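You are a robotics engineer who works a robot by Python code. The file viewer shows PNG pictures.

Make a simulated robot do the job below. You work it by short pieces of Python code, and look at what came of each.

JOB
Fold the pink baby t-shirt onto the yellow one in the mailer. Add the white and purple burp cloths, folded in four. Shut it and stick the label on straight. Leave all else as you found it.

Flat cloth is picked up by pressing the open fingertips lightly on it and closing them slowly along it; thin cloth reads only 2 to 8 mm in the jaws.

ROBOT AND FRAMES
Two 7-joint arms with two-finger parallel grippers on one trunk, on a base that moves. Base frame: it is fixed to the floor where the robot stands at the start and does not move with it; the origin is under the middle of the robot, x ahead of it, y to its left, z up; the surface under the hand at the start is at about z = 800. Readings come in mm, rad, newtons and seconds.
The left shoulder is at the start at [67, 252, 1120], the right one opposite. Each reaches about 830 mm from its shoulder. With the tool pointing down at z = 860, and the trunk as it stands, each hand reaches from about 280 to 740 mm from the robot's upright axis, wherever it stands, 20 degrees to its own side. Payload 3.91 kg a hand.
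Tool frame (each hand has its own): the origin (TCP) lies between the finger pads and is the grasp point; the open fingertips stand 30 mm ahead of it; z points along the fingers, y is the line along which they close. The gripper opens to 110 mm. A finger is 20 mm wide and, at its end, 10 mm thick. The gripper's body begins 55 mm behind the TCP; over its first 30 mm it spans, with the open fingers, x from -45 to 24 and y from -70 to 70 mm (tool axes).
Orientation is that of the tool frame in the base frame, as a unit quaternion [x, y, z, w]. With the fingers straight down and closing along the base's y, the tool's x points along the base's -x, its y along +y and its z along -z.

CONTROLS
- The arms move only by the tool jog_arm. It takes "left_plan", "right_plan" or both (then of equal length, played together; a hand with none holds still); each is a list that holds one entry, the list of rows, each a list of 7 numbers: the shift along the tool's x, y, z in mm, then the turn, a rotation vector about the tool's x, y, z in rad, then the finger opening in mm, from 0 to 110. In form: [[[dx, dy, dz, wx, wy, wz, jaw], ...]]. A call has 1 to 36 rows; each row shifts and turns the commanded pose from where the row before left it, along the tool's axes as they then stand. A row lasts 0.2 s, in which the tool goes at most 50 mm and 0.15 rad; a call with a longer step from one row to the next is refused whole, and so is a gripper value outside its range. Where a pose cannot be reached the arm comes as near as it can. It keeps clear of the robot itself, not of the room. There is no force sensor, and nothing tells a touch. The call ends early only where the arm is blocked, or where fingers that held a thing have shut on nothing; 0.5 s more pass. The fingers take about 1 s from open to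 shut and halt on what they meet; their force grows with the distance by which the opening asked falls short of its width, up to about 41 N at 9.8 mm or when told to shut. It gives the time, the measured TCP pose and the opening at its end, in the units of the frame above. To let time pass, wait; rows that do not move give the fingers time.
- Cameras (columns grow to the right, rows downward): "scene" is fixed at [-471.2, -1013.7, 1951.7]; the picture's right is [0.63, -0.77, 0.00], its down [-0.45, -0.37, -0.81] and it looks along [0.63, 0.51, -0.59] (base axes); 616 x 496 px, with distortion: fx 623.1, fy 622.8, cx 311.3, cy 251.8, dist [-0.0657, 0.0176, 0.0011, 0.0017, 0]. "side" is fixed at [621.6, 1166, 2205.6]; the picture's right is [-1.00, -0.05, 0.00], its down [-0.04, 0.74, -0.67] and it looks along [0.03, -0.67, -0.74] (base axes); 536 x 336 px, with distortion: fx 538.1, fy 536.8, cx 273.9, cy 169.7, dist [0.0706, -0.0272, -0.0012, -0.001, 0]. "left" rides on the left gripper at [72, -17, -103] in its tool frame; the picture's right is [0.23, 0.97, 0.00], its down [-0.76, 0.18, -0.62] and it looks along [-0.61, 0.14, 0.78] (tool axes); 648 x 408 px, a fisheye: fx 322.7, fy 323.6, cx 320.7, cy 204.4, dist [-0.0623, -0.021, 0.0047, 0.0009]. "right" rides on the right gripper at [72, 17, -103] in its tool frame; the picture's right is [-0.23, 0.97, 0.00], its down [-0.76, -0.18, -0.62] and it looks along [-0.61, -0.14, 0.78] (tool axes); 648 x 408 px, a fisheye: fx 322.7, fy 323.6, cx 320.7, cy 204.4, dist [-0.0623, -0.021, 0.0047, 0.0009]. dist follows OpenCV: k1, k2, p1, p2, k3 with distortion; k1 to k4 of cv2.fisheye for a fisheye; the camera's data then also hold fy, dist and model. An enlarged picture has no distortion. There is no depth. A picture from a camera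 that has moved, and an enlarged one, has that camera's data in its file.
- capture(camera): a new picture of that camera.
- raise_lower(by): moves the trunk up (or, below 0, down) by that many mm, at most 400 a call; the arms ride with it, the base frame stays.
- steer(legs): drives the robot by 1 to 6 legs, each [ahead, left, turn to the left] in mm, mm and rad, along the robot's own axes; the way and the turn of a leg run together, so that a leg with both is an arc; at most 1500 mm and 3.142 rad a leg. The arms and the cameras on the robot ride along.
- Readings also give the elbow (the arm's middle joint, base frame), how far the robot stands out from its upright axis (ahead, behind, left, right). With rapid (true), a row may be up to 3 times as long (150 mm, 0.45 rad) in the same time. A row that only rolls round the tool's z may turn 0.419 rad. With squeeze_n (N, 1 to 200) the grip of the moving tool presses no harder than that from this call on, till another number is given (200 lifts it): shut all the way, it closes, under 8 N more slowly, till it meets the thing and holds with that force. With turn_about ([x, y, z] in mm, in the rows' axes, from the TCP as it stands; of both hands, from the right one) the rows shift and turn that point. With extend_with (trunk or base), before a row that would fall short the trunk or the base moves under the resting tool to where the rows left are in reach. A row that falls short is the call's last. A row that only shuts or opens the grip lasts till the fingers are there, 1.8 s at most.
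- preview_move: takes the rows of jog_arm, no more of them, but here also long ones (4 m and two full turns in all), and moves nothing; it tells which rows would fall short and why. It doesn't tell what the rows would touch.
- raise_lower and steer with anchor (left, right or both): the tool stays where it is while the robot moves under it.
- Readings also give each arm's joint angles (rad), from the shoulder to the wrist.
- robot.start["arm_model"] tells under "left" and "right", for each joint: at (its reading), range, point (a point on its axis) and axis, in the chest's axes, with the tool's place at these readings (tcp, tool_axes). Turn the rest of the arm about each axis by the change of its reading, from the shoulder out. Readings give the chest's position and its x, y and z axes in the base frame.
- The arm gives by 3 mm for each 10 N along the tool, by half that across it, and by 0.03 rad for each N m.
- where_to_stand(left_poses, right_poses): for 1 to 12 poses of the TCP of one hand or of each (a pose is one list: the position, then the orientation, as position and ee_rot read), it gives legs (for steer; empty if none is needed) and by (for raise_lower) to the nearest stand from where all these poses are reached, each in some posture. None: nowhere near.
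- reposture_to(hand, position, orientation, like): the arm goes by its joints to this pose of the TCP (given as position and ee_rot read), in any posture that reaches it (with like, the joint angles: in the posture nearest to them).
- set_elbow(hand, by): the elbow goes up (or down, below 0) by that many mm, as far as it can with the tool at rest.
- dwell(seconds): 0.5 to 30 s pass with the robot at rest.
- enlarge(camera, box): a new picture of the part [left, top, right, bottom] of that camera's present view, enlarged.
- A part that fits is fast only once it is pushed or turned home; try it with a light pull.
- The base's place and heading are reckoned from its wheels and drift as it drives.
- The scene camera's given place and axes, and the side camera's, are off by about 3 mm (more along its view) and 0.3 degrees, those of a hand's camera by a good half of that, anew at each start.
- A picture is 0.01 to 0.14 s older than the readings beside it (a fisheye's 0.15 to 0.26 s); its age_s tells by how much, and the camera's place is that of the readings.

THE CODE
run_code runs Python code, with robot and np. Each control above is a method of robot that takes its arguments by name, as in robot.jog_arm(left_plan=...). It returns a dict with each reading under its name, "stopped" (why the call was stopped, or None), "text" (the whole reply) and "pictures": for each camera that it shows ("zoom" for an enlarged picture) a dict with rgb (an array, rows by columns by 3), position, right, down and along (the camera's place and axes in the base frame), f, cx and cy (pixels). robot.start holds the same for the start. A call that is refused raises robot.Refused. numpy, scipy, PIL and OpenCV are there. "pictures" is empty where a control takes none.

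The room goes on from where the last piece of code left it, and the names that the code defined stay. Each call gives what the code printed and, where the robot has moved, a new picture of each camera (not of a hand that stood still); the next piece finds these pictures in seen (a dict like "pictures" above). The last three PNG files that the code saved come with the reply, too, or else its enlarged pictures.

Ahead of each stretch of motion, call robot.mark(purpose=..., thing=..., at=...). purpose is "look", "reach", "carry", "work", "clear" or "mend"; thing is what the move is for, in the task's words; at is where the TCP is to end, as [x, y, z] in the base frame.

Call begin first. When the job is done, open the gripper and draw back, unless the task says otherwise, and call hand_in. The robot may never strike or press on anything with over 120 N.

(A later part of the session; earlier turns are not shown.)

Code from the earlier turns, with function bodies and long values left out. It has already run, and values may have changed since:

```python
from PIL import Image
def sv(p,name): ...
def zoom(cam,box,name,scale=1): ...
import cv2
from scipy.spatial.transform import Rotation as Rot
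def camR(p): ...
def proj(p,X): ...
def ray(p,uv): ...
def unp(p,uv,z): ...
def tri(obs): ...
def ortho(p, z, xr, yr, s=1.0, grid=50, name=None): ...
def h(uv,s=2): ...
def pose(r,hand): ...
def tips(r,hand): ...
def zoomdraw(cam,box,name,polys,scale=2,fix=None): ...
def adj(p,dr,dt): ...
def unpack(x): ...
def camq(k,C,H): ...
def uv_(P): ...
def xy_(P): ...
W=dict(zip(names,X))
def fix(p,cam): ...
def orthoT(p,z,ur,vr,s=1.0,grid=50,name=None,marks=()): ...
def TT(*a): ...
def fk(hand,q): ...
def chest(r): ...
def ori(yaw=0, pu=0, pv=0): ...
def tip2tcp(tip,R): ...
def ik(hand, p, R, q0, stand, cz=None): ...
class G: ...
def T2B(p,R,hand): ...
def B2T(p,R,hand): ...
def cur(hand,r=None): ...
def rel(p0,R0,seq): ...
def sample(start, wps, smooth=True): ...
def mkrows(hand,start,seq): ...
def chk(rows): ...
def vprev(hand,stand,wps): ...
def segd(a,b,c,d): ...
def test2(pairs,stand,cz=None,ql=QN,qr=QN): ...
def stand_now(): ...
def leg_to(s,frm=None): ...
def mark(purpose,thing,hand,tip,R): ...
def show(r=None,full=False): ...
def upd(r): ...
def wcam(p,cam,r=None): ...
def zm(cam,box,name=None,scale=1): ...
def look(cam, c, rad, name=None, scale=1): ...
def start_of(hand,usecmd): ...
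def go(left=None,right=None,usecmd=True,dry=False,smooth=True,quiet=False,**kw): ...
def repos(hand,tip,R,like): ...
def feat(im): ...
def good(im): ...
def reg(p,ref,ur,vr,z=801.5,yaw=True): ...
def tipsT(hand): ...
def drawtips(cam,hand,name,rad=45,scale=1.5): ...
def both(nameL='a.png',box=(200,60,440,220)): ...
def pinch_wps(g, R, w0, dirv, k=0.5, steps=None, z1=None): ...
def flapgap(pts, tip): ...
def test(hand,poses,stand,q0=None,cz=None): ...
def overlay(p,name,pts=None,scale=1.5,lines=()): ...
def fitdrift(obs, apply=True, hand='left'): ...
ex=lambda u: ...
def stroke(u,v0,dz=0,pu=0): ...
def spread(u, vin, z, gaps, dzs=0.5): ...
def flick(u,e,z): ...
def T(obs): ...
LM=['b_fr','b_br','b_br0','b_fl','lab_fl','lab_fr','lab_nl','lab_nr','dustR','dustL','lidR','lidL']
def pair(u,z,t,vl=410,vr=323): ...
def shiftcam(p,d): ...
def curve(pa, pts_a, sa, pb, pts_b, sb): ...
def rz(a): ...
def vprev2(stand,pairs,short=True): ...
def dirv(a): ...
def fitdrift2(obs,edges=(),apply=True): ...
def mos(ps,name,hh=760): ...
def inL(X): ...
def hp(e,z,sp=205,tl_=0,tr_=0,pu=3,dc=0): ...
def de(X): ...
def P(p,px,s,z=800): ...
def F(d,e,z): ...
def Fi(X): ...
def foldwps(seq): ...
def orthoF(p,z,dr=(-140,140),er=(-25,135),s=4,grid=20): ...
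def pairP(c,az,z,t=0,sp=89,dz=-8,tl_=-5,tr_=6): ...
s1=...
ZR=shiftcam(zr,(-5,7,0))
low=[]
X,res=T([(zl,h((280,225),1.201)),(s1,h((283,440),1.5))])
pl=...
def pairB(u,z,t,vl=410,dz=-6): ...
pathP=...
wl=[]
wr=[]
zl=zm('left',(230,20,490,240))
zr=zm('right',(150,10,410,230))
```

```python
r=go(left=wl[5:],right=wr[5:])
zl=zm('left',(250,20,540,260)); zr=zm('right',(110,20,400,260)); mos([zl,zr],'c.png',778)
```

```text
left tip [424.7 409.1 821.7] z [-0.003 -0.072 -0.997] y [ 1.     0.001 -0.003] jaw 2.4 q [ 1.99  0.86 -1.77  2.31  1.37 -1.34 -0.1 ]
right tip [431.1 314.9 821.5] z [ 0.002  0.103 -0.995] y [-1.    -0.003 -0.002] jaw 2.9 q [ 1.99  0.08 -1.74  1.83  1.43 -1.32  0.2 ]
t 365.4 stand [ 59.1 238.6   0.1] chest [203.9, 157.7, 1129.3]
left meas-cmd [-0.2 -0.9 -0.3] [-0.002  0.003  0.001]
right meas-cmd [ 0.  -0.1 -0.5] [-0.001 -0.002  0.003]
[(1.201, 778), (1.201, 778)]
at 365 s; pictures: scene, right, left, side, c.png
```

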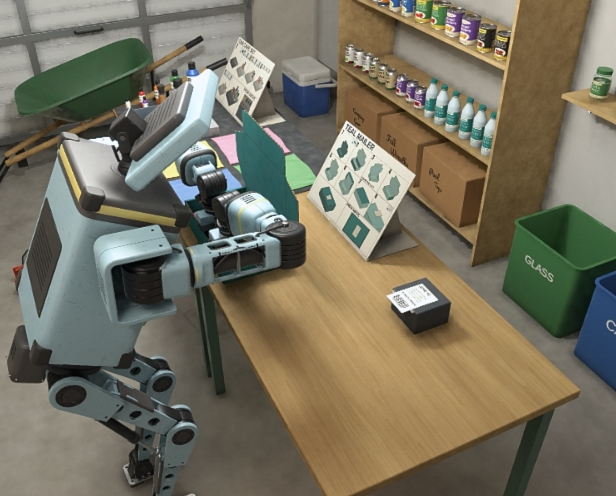

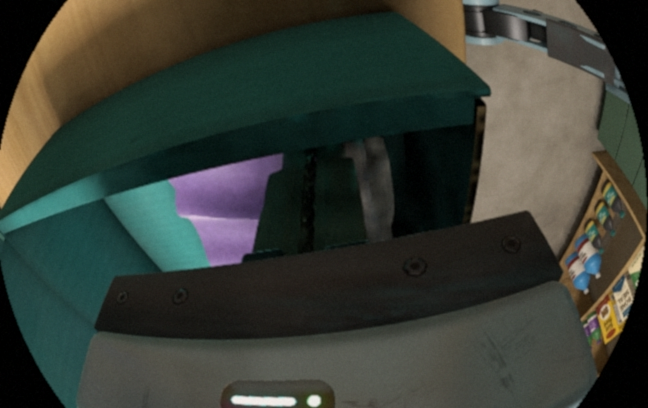

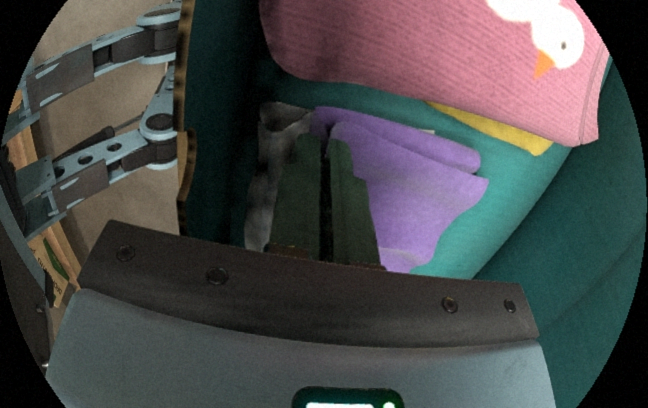

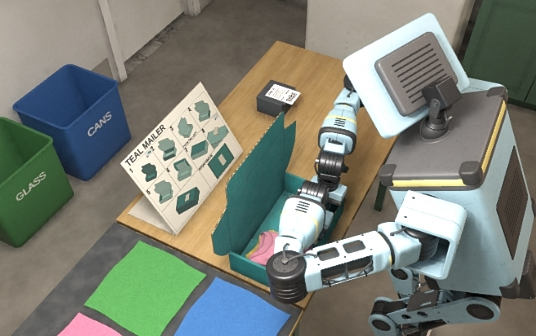

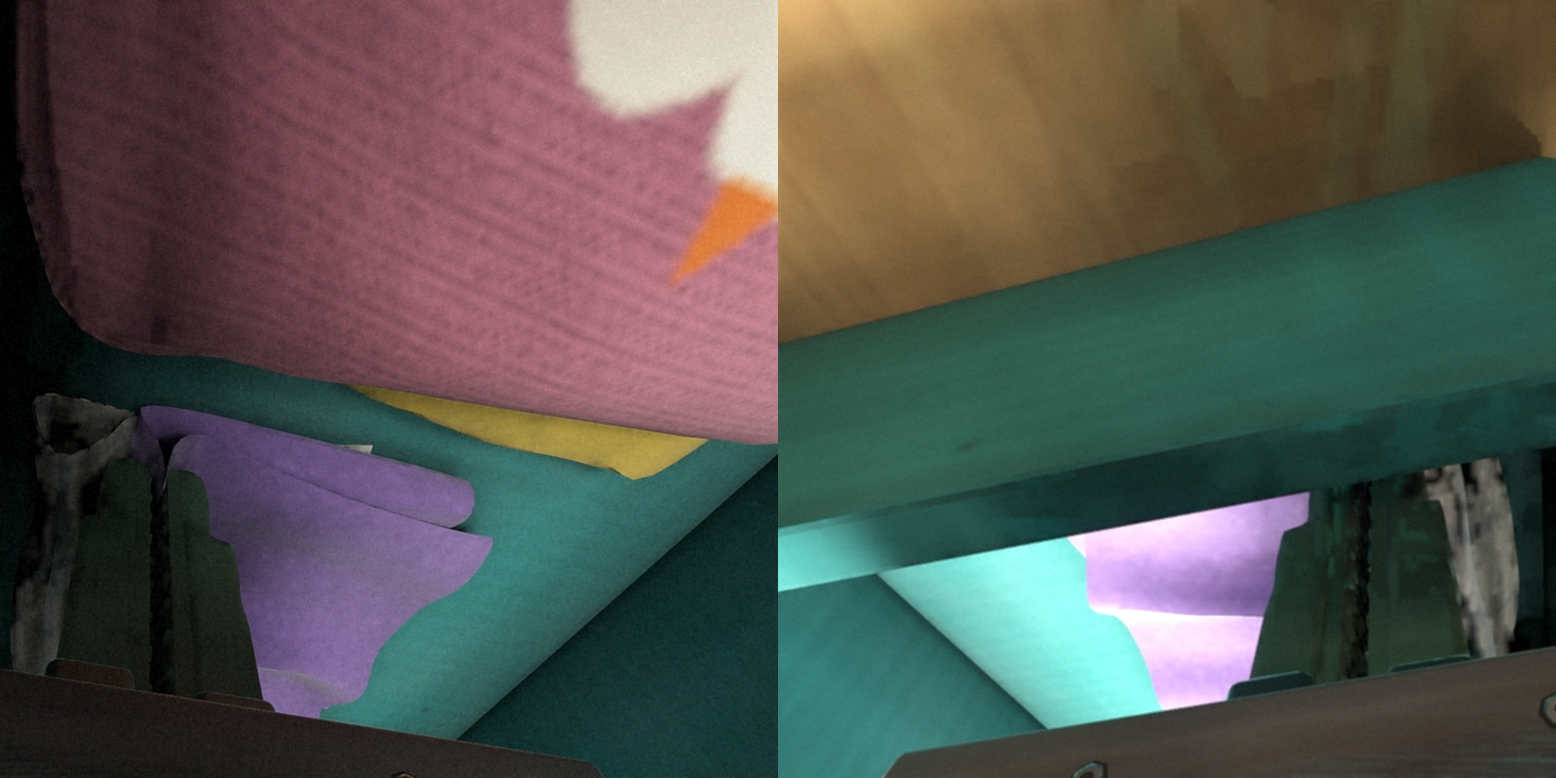

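```python
wl=[];wr=[]
for (u,z,j,n) in [(422,822,20,2),(421,822,22,1),(419,838,22,2),(420,868,22,2),(440,940,30,3)]:
    (a_,Ra),(b_,Rb)=pairB(u,z,0,dz=0); wl.append((a_,Ra,j,n)); wr.append((b_,Rb,j,n))
mark('clear','purple burp cloth','left',wl[-1][0],wl[-1][1])
r=go(left=wl,right=wr)
a=look('left',(460,365,810),85,'a.png',1.4); b=look('right',(460,365,810),85,'b.png',1.4)
```

```text
left tip [439.2 409.4 939.8] z [-0.002 -0.07  -0.998] y [ 1.     0.001 -0.002] jaw 30.5 q [ 2.21  0.87 -1.6   2.28  1.71 -1.5  -0.16]
right tip [445.7 314.6 940.6] z [ 0.002  0.106 -0.994] y [-1.    -0.002 -0.002] jaw 30.0 q [ 2.16  0.1  -1.55  1.81  1.66 -1.47  0.15]
t 368.0 stand [ 59.1 238.6   0.1] chest [204.2, 157.3, 1130.0]
left meas-cmd [-0.7 -0.6 -0.2] [-0.     0.002  0.001]
right meas-cmd [-0.3 -0.4  0.6] [ 0.001 -0.002  0.002]
at 368 s; pictures: scene, right, left, side, a.png, b.png
```

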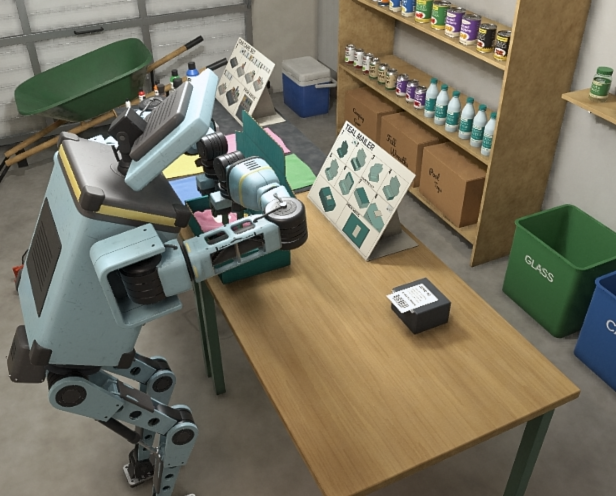

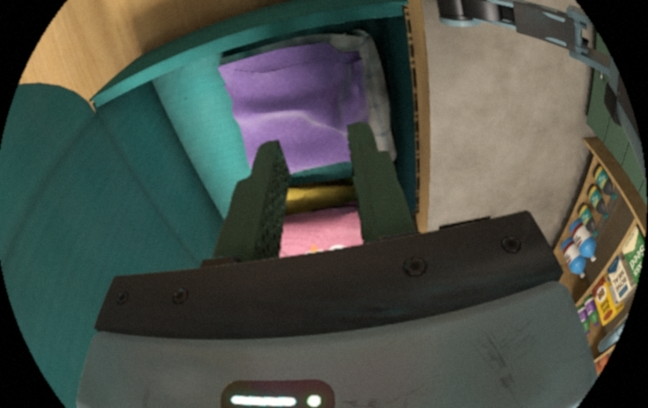

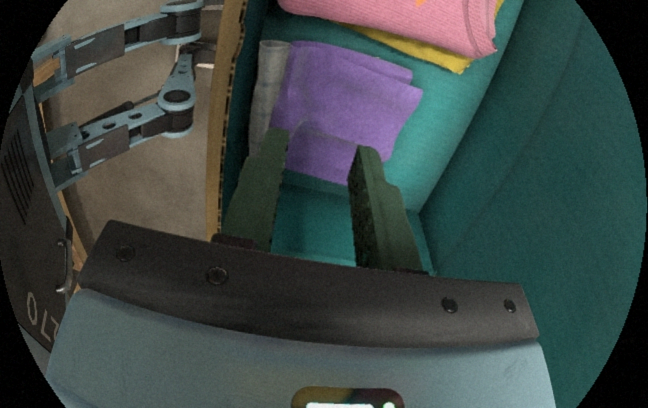

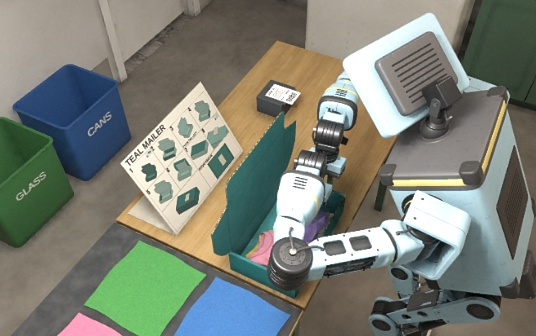

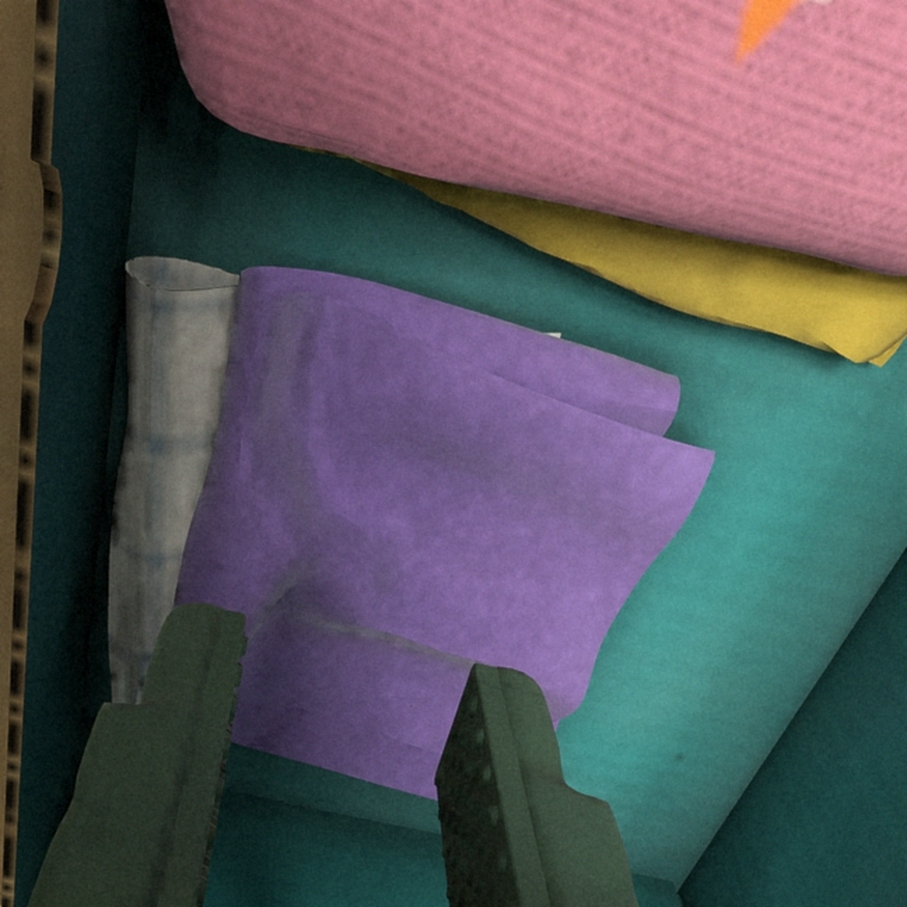

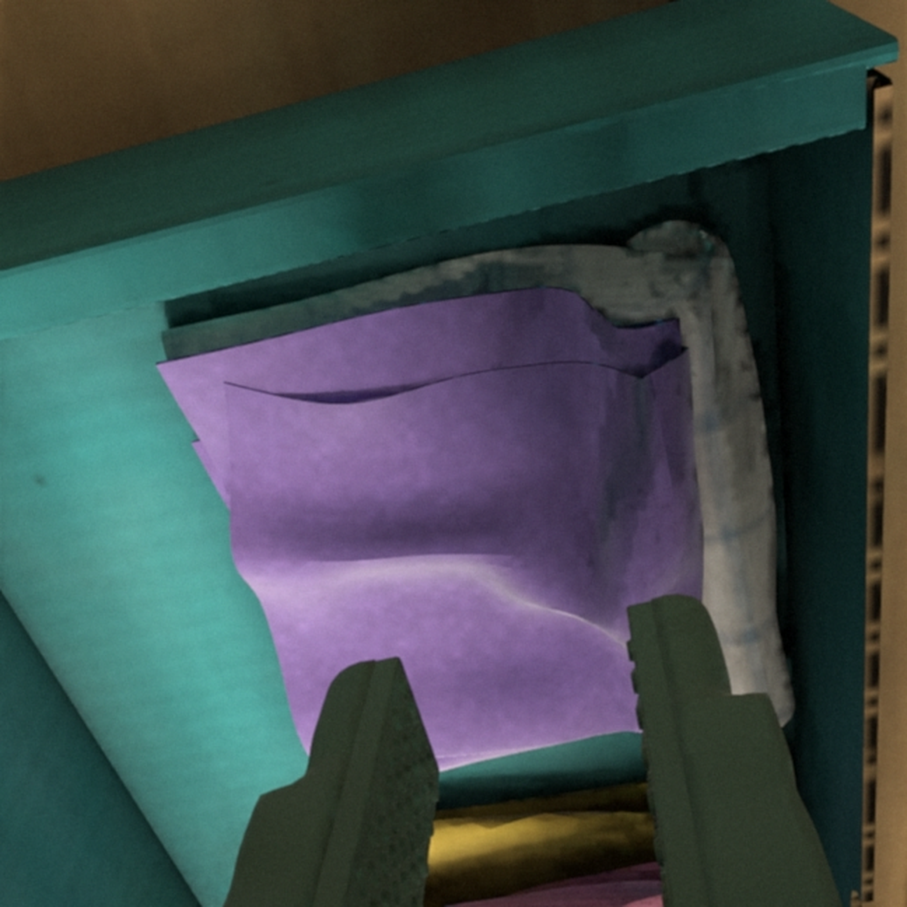

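```python
c1=zm('side',(115,75,250,240),'a.png',2.2)
c2=zm('scene',(305,118,420,265),'b.png',2.0)
c3=zm('scene',(175,100,315,290),'c.png',1.8)
```

```text
at 368 s; pictures: a.png, b.png, c.png
```

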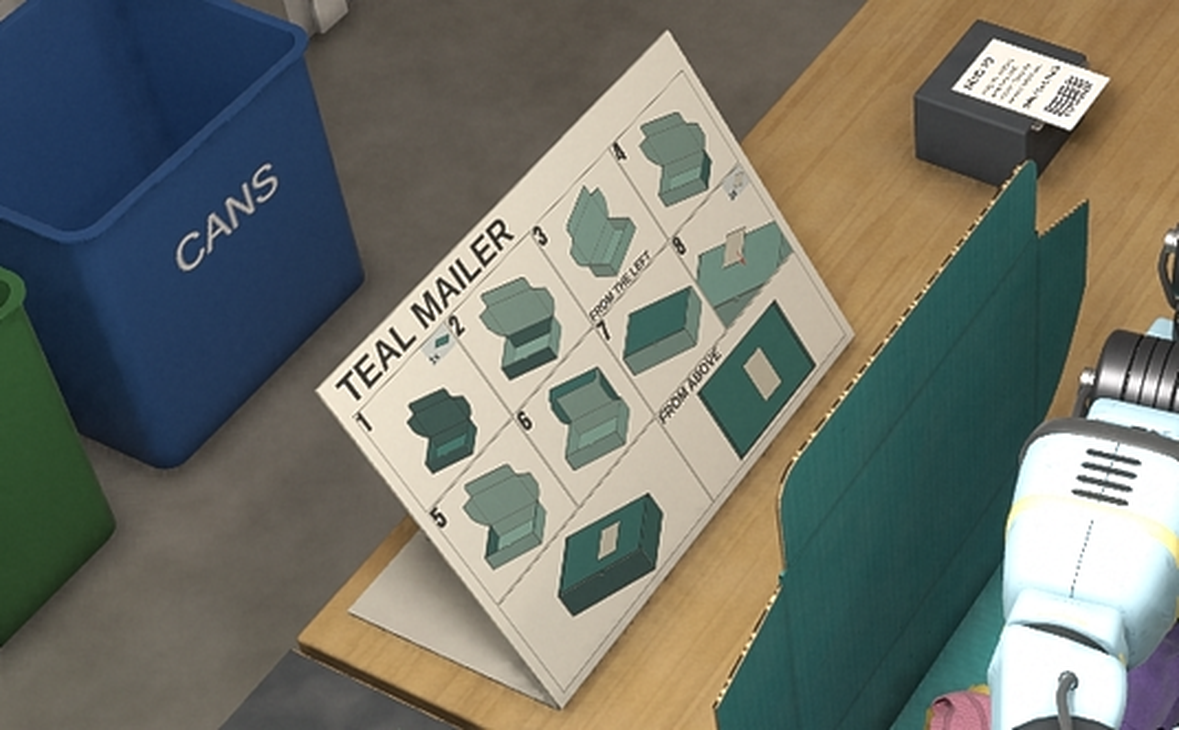

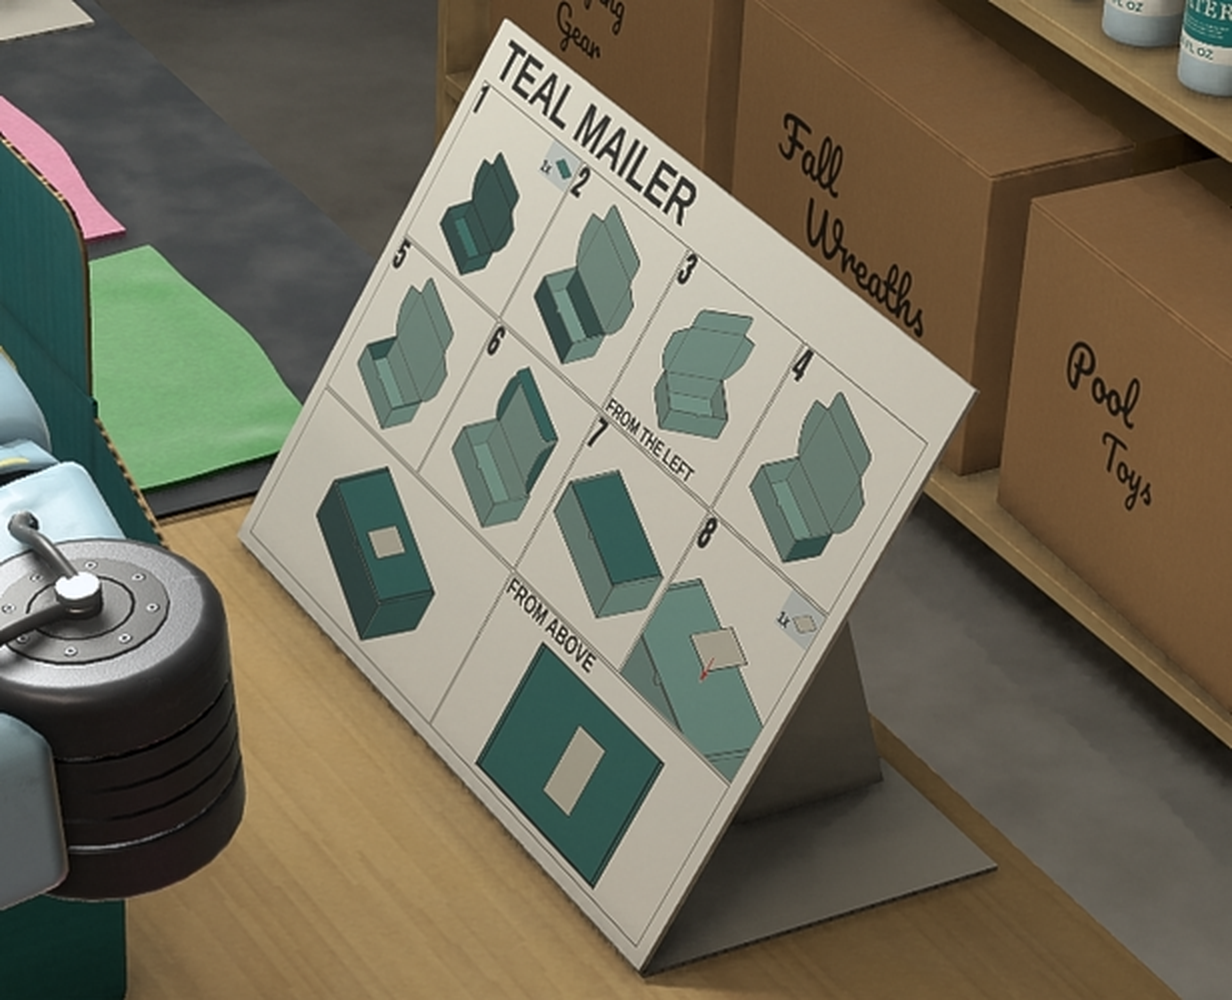

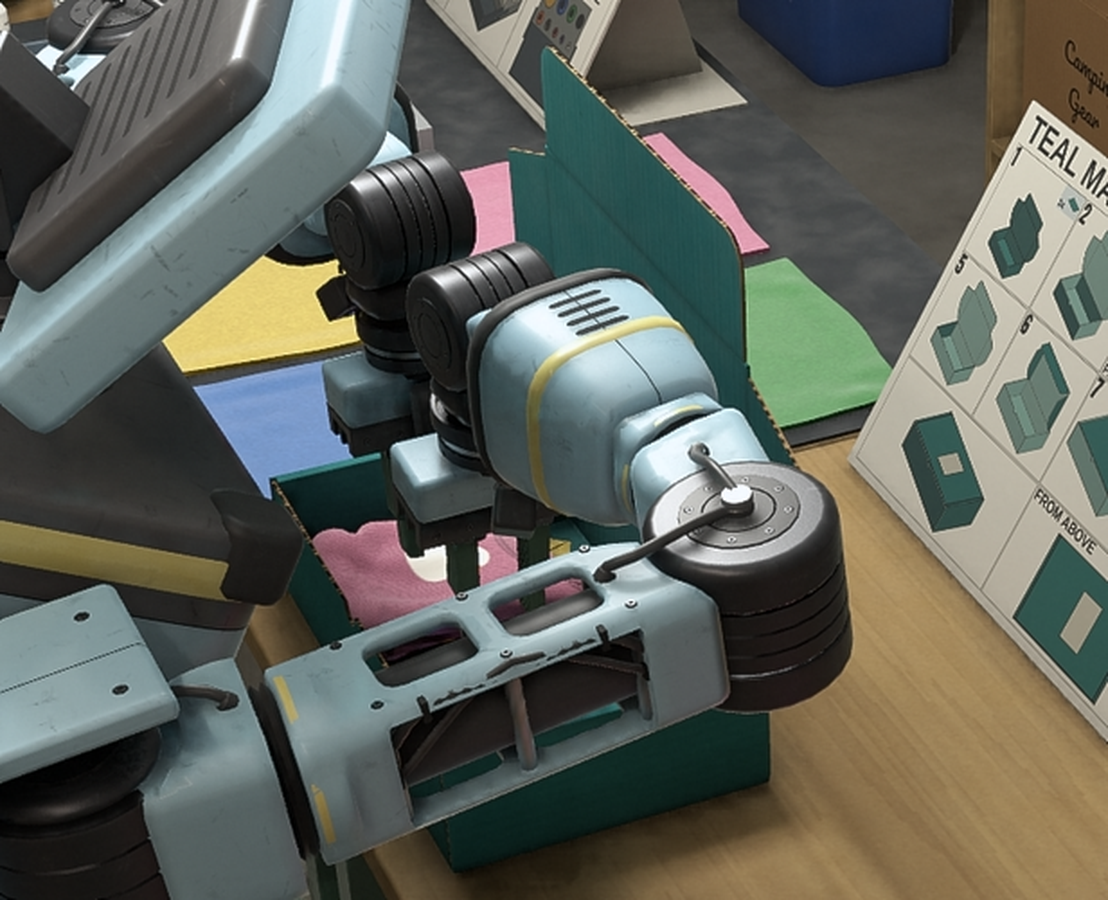

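```python
for n in ['b_fr','b_br','b_br0','b_fl','dustR','dustL','lidR','lidL']: print(n,uv_(W[n]).round(1))
def orthoU(p,u,vr=(170,710),zr=(790,1200),s=2,grid=20):
    vs=np.arange(vr[1],vr[0],-1/s); zs=np.arange(zr[1],zr[0],-1/s); V,Z=np.meshgrid(vs,zs)
    uv=proj(p,xy_(np.stack([np.full_like(V,u),V,Z],-1))).astype(np.float32); im=cv2.remap(p['rgb'],uv[...,0],uv[...,1],cv2.INTER_CUBIC).copy()
    im=np.clip(255*(im/255.)**0.7,0,255).astype(np.uint8); ov=im.copy()
    for y in range(int(np.ceil(vr[0]/grid))*grid,vr[1],grid):
        c=int((vr[1]-y)*s); cv2.line(ov,(c,0),(c,im.shape[0]),(255,255,255),1)
    for z in range(int(np.ceil(zr[0]/grid))*grid,zr[1],grid):
        r_=int((zr[1]-z)*s); cv2.line(ov,(0,r_),(im.shape[1],r_),(255,255,255),1)
    im=cv2.addWeighted(im,.8,ov,.2,0)
    for y in range(int(np.ceil(vr[0]/40))*40,vr[1],40): cv2.putText(im,str(y),(int((vr[1]-y)*s)+2,12),0,.4,(255,255,0),1)
    for z in range(int(np.ceil(zr[0]/40))*40,zr[1],40): cv2.putText(im,str(z),(2,int((zr[1]-z)*s)-2),0,.4,(255,255,0),1)
    return im
sd=zm('side',(205,105,305,275)); Image.fromarray(orthoU(sd,590)).save('a.png')
Image.fromarray(sd['rgb']).resize((1179,730),Image.LANCZOS).save('b.png')
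pl=zm('left',(190,0,400,130),'c.png',1.4)
```

```text
b_fr [378.6 264.5 890.5]
b_br [592.9 263.  889.9]
b_br0 [592.1 262.  799.9]
b_fl [379.5 616.6 889. ]
dustR [ 592.2  196.9 1064.5]
dustL [ 591.2  687.6 1063.9]
lidR [ 591.6  277.3 1098. ]
lidL [ 590.6  606.1 1095.2]
at 368 s; pictures: a.png, b.png, c.png
```

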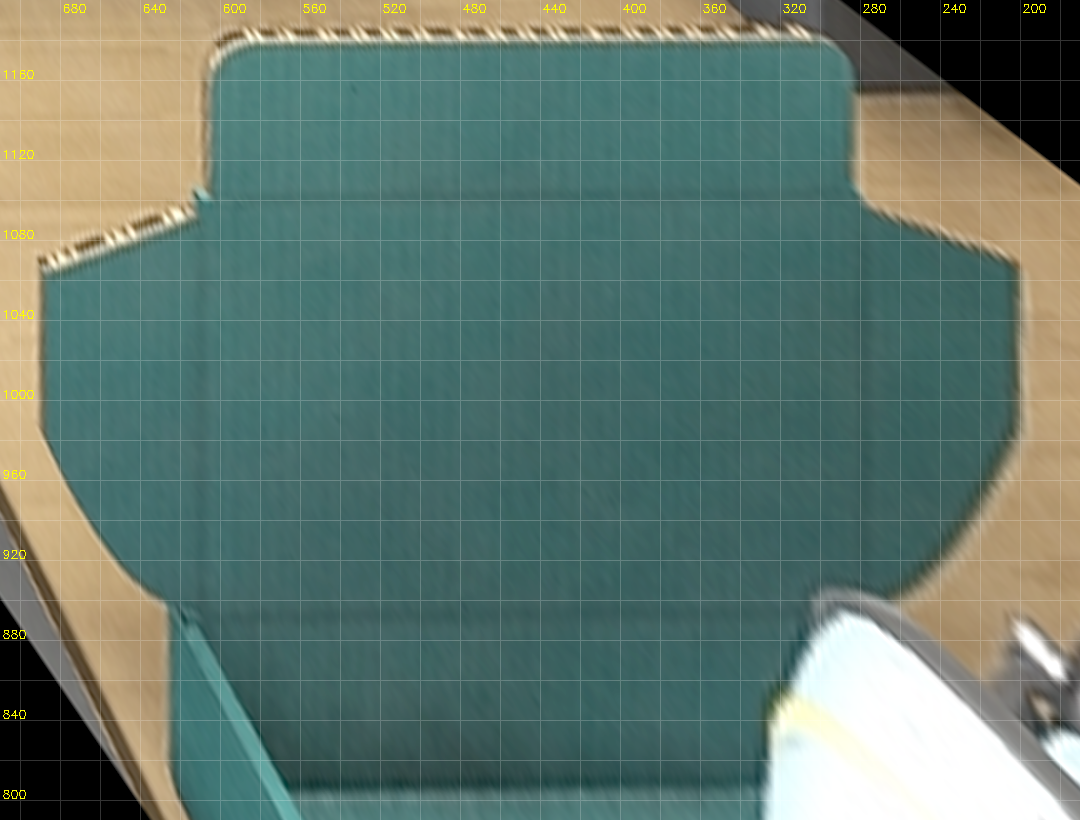

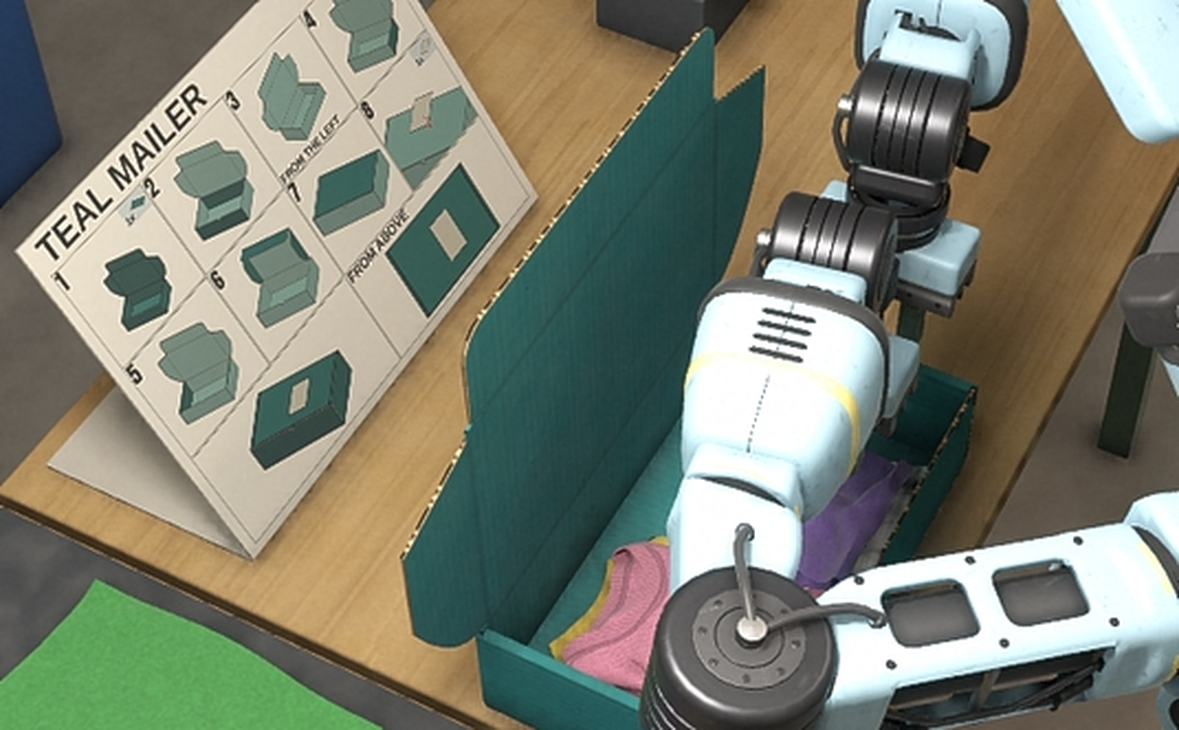

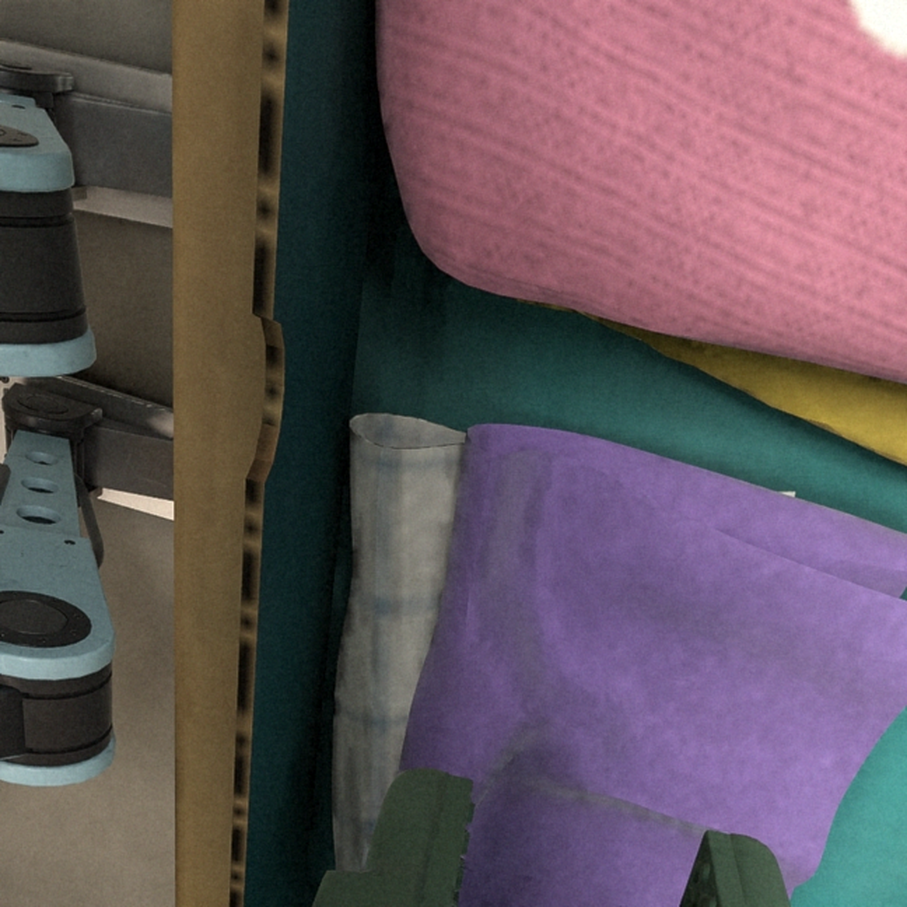

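```python
HU=591.0; HZ=892.0; VR=277.5; VL=606.0; SC=207.5
def ry(a): return Rot.from_euler('y',a,degrees=True).as_matrix()
def dust(hand,g,back=0,w=55,z=1038,el=55,hu=None,hv=None):
    sg=1 if hand=='left' else -1
    H=np.array([HU if hu is None else hu,(VL if sg>0 else VR) if hv is None else hv,z])
    R0=ori(-90*sg,0,-(90-el)*sg); Rz_=rz(sg*g); R=Rz_@R0
    return H+Rz_@np.array([0,sg*w,0.])-back*R[:,2],R
def tuck(b,back=0,wg=61,vt=298,flip=1,th=90,cz=None,cu=None,yaw=0):
    C=np.array([HU if cu is None else cu,vt,HZ+SC if cz is None else cz])
    z=np.array([0,1.,0]); x=np.array([0,0,-1.])*flip; R0=rz(yaw)@np.c_[x,np.cross(z,x),z]
    Rb=ry(-b); R=Rb@R0
    return C+Rb@np.array([0,0,wg])-back*R[:,2],R
S3=(20,441,0)
for S3 in [(20,441,0),(60,441,0)]:
    print(S3)
    test2([(dust('left',g),dust('right',g)) for g in (0,45,90,125)],S3)
    test('right',[tuck(b) for b in (0,50,100)],S3)
    vprev2(S3,[(((450,660,1050),ori(-90,0,-15)),((450,220,1050),ori(90,0,15)))]+[(dust('left',0,60),dust('right',0,60))]+[(dust('left',g),dust('right',g)) for g in (0,30,60,90,110,125)]+[(dust('left',100,50),dust('right',100,50))])
```

```text
(20, 441, 0)
[ 591.  661. 1038.] [ 1.94  0.81 -1.06  1.43  1.92 -1.6  -0.89] 0 | [ 591.  222. 1038.] [ 1.94  0.81 -1.06  1.44  1.92 -1.6  -0.89] 0 gap [691. 593. 593. 438.]
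[ 552.  645. 1038.] [ 1.88  1.   -1.02  2.02  1.52 -1.37  0.22] 0 | [ 552.  239. 1038.] [ 1.88  0.99 -1.02  2.03  1.52 -1.37  0.22] 0 gap [585. 535. 535. 406.]
[ 536.  606. 1038.] [ 1.97  0.71 -1.13  2.19  1.11 -1.81  1.3 ] 0 | [ 536.  278. 1038.] [ 1.97  0.71 -1.13  2.18  1.11 -1.81  1.3 ] 0 gap [328. 328. 328. 328.]
[ 546.  574. 1038.] [ 2.26  0.43 -1.48  1.93  1.24 -1.96  1.99] 0 | [ 546.  309. 1038.] [ 2.26  0.43 -1.48  1.92  1.24 -1.96  1.99] 0 gap [121. 121. 121. 121.]
right [ 591.  298. 1160.] [ 1.46  0.51 -0.29  1.46  2.12 -1.37 -0.85] err 0 0.00 elbow [346.  34. 978.] lid gap [294. 148.   2.]
right [ 544.  298. 1139.] [ 1.28  0.47 -0.12  1.69  2.03 -1.41 -1.61] err 0 0.00 elbow [320.  42. 930.] lid gap [313. 148.  47.]
right [ 531.  298. 1089.] [ 1.13  0.38 -0.01  1.74  1.94 -1.5  -2.52] err 0 0.00 elbow [296.  66. 890.] lid gap [323. 135.  61.]
every row is in reach
(60, 441, 0)
[ 591.  661. 1038.] [ 1.91  0.91 -1.05  1.63  1.96 -1.56 -0.8 ] 0 | [ 591.  222. 1038.] [ 1.91  0.91 -1.05  1.63  1.95 -1.56 -0.8 ] 0 gap [691. 593. 593. 438.]
[ 552.  645. 1038.] [ 1.87  1.08 -1.01  2.17  1.54 -1.36  0.3 ] 0 | [ 552.  239. 1038.] [ 1.87  1.07 -1.01  2.17  1.54 -1.36  0.3 ] 0 gap [585. 535. 535. 406.]
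[ 536.  606. 1038.] [ 2.    0.74 -1.13  2.32  1.17 -1.85  1.42] 0 | [ 536.  278. 1038.] [ 2.    0.73 -1.14  2.32  1.17 -1.85  1.42] 0 gap [328. 328. 328. 328.]
[ 546.  574. 1038.] [ 2.32  0.45 -1.52  2.06  1.34 -1.96  2.12] 0 | [ 546.  309. 1038.] [ 2.32  0.44 -1.52  2.06  1.34 -1.96  2.13] 0 gap [121. 121. 121. 121.]
right [ 591.  298. 1160.] [ 1.36  0.53 -0.2   1.65  2.09 -1.36 -0.74] err 0 0.00 elbow [368.  27. 954.] lid gap [281. 146.   2.]
right [ 544.  298. 1139.] [ 1.19  0.46 -0.03  1.86  2.   -1.42 -1.51] err 0 0.00 elbow [341.  44. 909.] lid gap [293. 147.  47.]
right [ 531.  298. 1089.] [ 1.04  0.35  0.07  1.91  1.92 -1.52 -2.43] err 0 0.00 elbow [315.  74. 869.] lid gap [303. 135.  61.]
every row is in reach
at 368 s; pictures: scene, side
```

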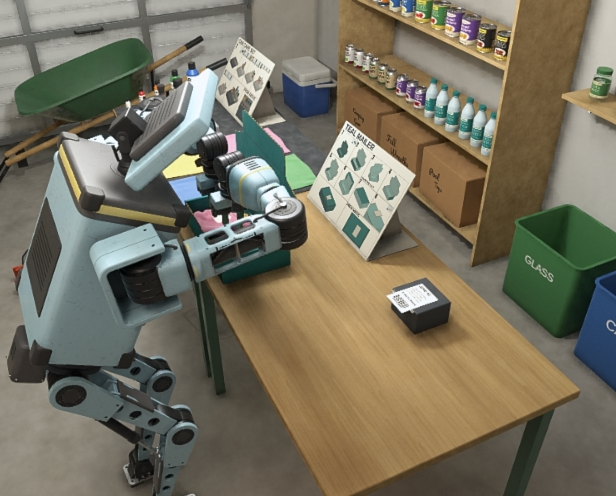

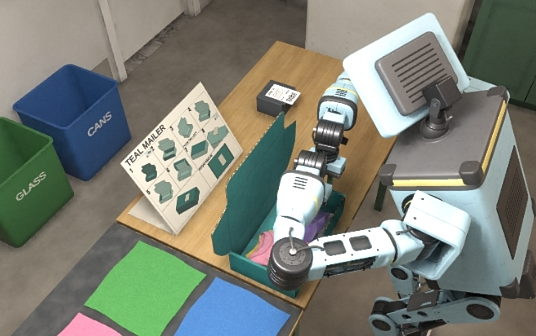

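```python
robot.mark(purpose='reach',thing='mailer side flaps',at=[float(x) for x in np.round(xy_(np.array([591,678,1063.])),1)])
r=upd(robot.steer(legs=[leg_to((15,438,0))])); G.cmd={k:(*pose(r,k),v[2]) for k,v in G.cmd.items()}
show(r)
pl=wcam(robot.capture(camera='left')['pictures']['left'],'left'); pr=wcam(robot.capture(camera='right')['pictures']['right'],'right')
overlay(pl,'a.png',LM+['wc1'],2); overlay(pr,'b.png',LM,2)
sc=zm('scene',(175,100,315,290)); overlay(sc,'c.png',LM,1.8)
```

```text
left tip [394.6 604.7 939.2] z [ 0.    -0.069 -0.998] y [ 1.    -0.002  0.001] jaw 30.5 q [ 2.21  0.86 -1.6   2.28  1.71 -1.5  -0.16]
right tip [400.6 509.8 939.7] z [ 0.002  0.103 -0.995] y [-1.     0.004 -0.002] jaw 30.0 q [ 2.16  0.1  -1.55  1.81  1.66 -1.47  0.15]
t 370.4 stand [ 17.8 435.5  -0.1] chest [243.7, 355.1, 1129.8]
at 370 s; pictures: scene, right, left, side, a.png, b.png, c.png
```

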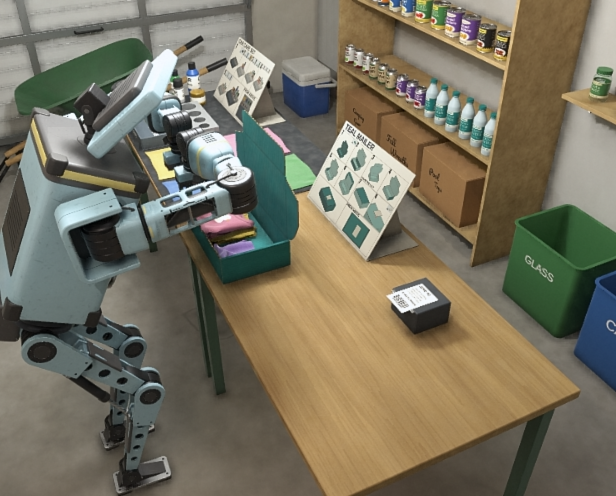

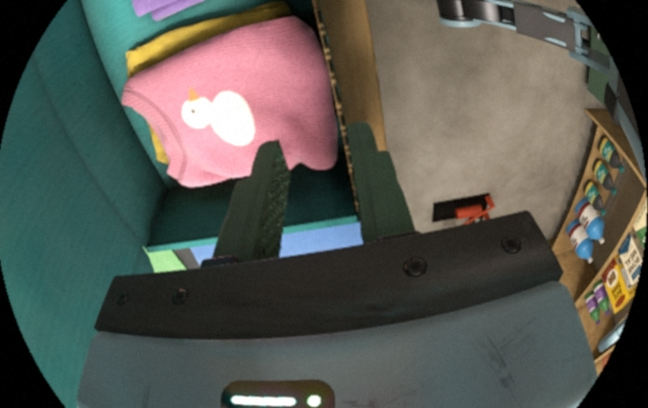

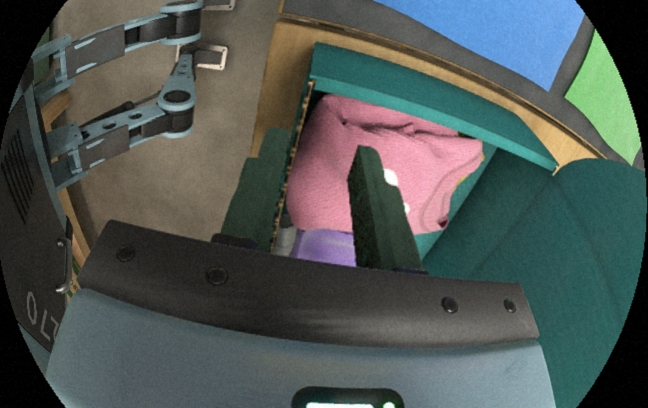

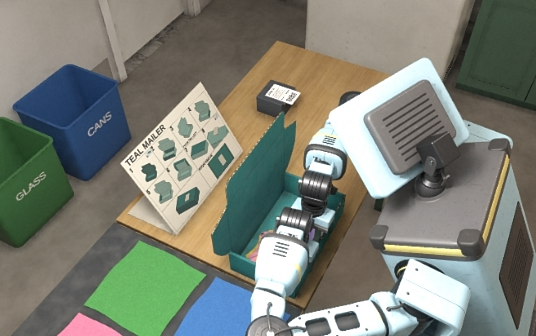

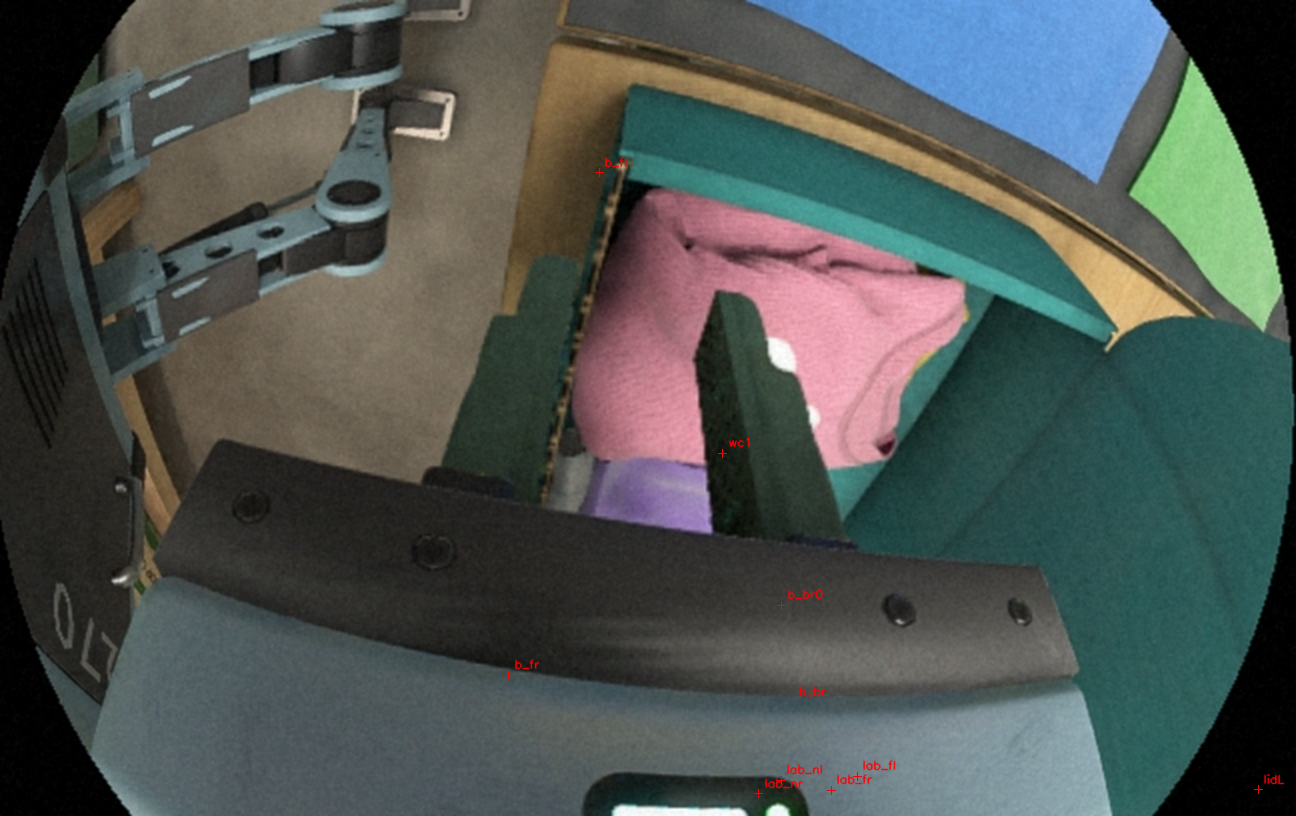

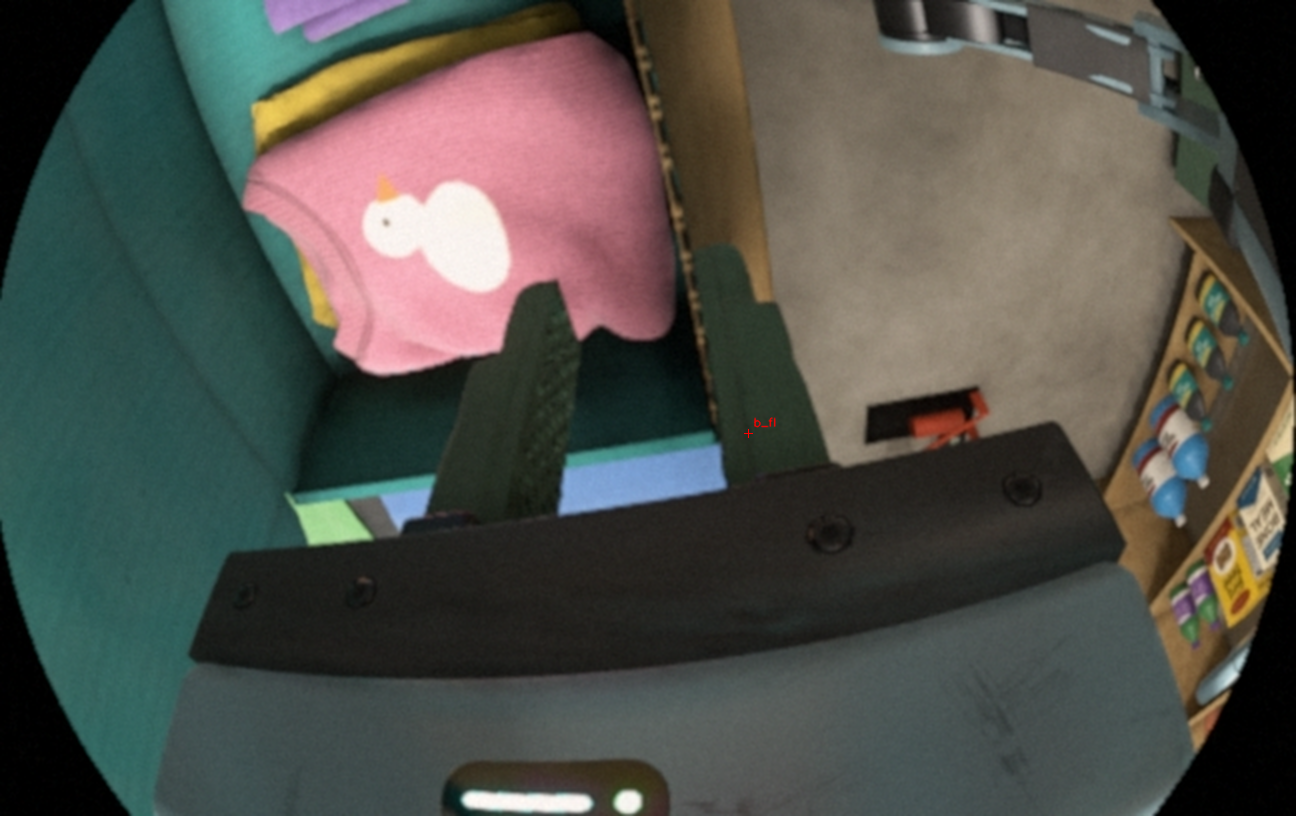

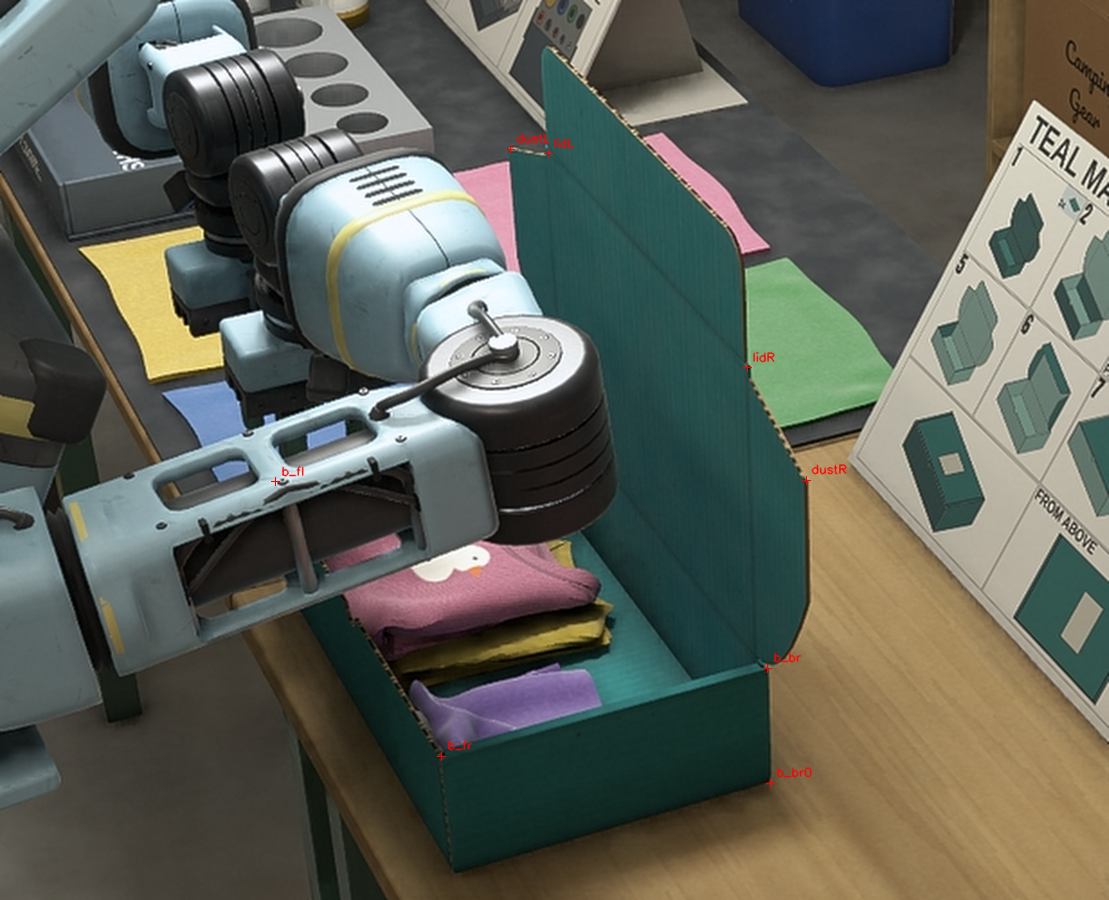

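```python
W['b_bl']=xy_(np.array([592.5,616.6,889.5])); W['b_fl0']=xy_(np.array([380.5,616.6,799.5])); W['b_bl0']=xy_(np.array([592.0,616.6,799.5]))
fitdrift2([(pl,'b_fl',(620,148),2),(pl,'b_bl',(1117,330),2),(pl,'b_fl0',(631,85),2),(pl,'b_bl0',(1031,224),2)])
show(); S=tuple(stand_now())
zl=zm('left',(260,60,360,260),'a.png',1.4); zr=zm('right',(280,0,380,200),'b.png',1.4)
sc=look('scene',(450,400,830),110,'c.png',1.7)
print(uv_(zl['position']),uv_(zr['position']))
```

```text
corr [ 6.85 -6.19 -0.28  6.21] res [-0.4  0.6  0.3 -0.8  0.4 -0.6 -0.4  0.8 -0.1]
D [ 5.8725  2.2427 -0.0033]
left tip [390.7 596.5 939.2] z [ 0.001 -0.069 -0.998] y [1.    0.01  0.001] jaw 30.5 q [ 2.21  0.86 -1.6   2.28  1.71 -1.5  -0.16]
right tip [397.9 501.6 939.7] z [ 0.001  0.103 -0.995] y [-1.    -0.009 -0.002] jaw 30.0 q [ 2.16  0.1  -1.55  1.81  1.66 -1.47  0.15]
t 370.4 stand [ 16.1 422.6   0.6] chest [243.7, 355.1, 1129.8]
[ 374.0531  679.1682 1066.5891] [ 380.4907  416.8342 1064.0603]
at 370 s; pictures: a.png, b.png, c.png
```

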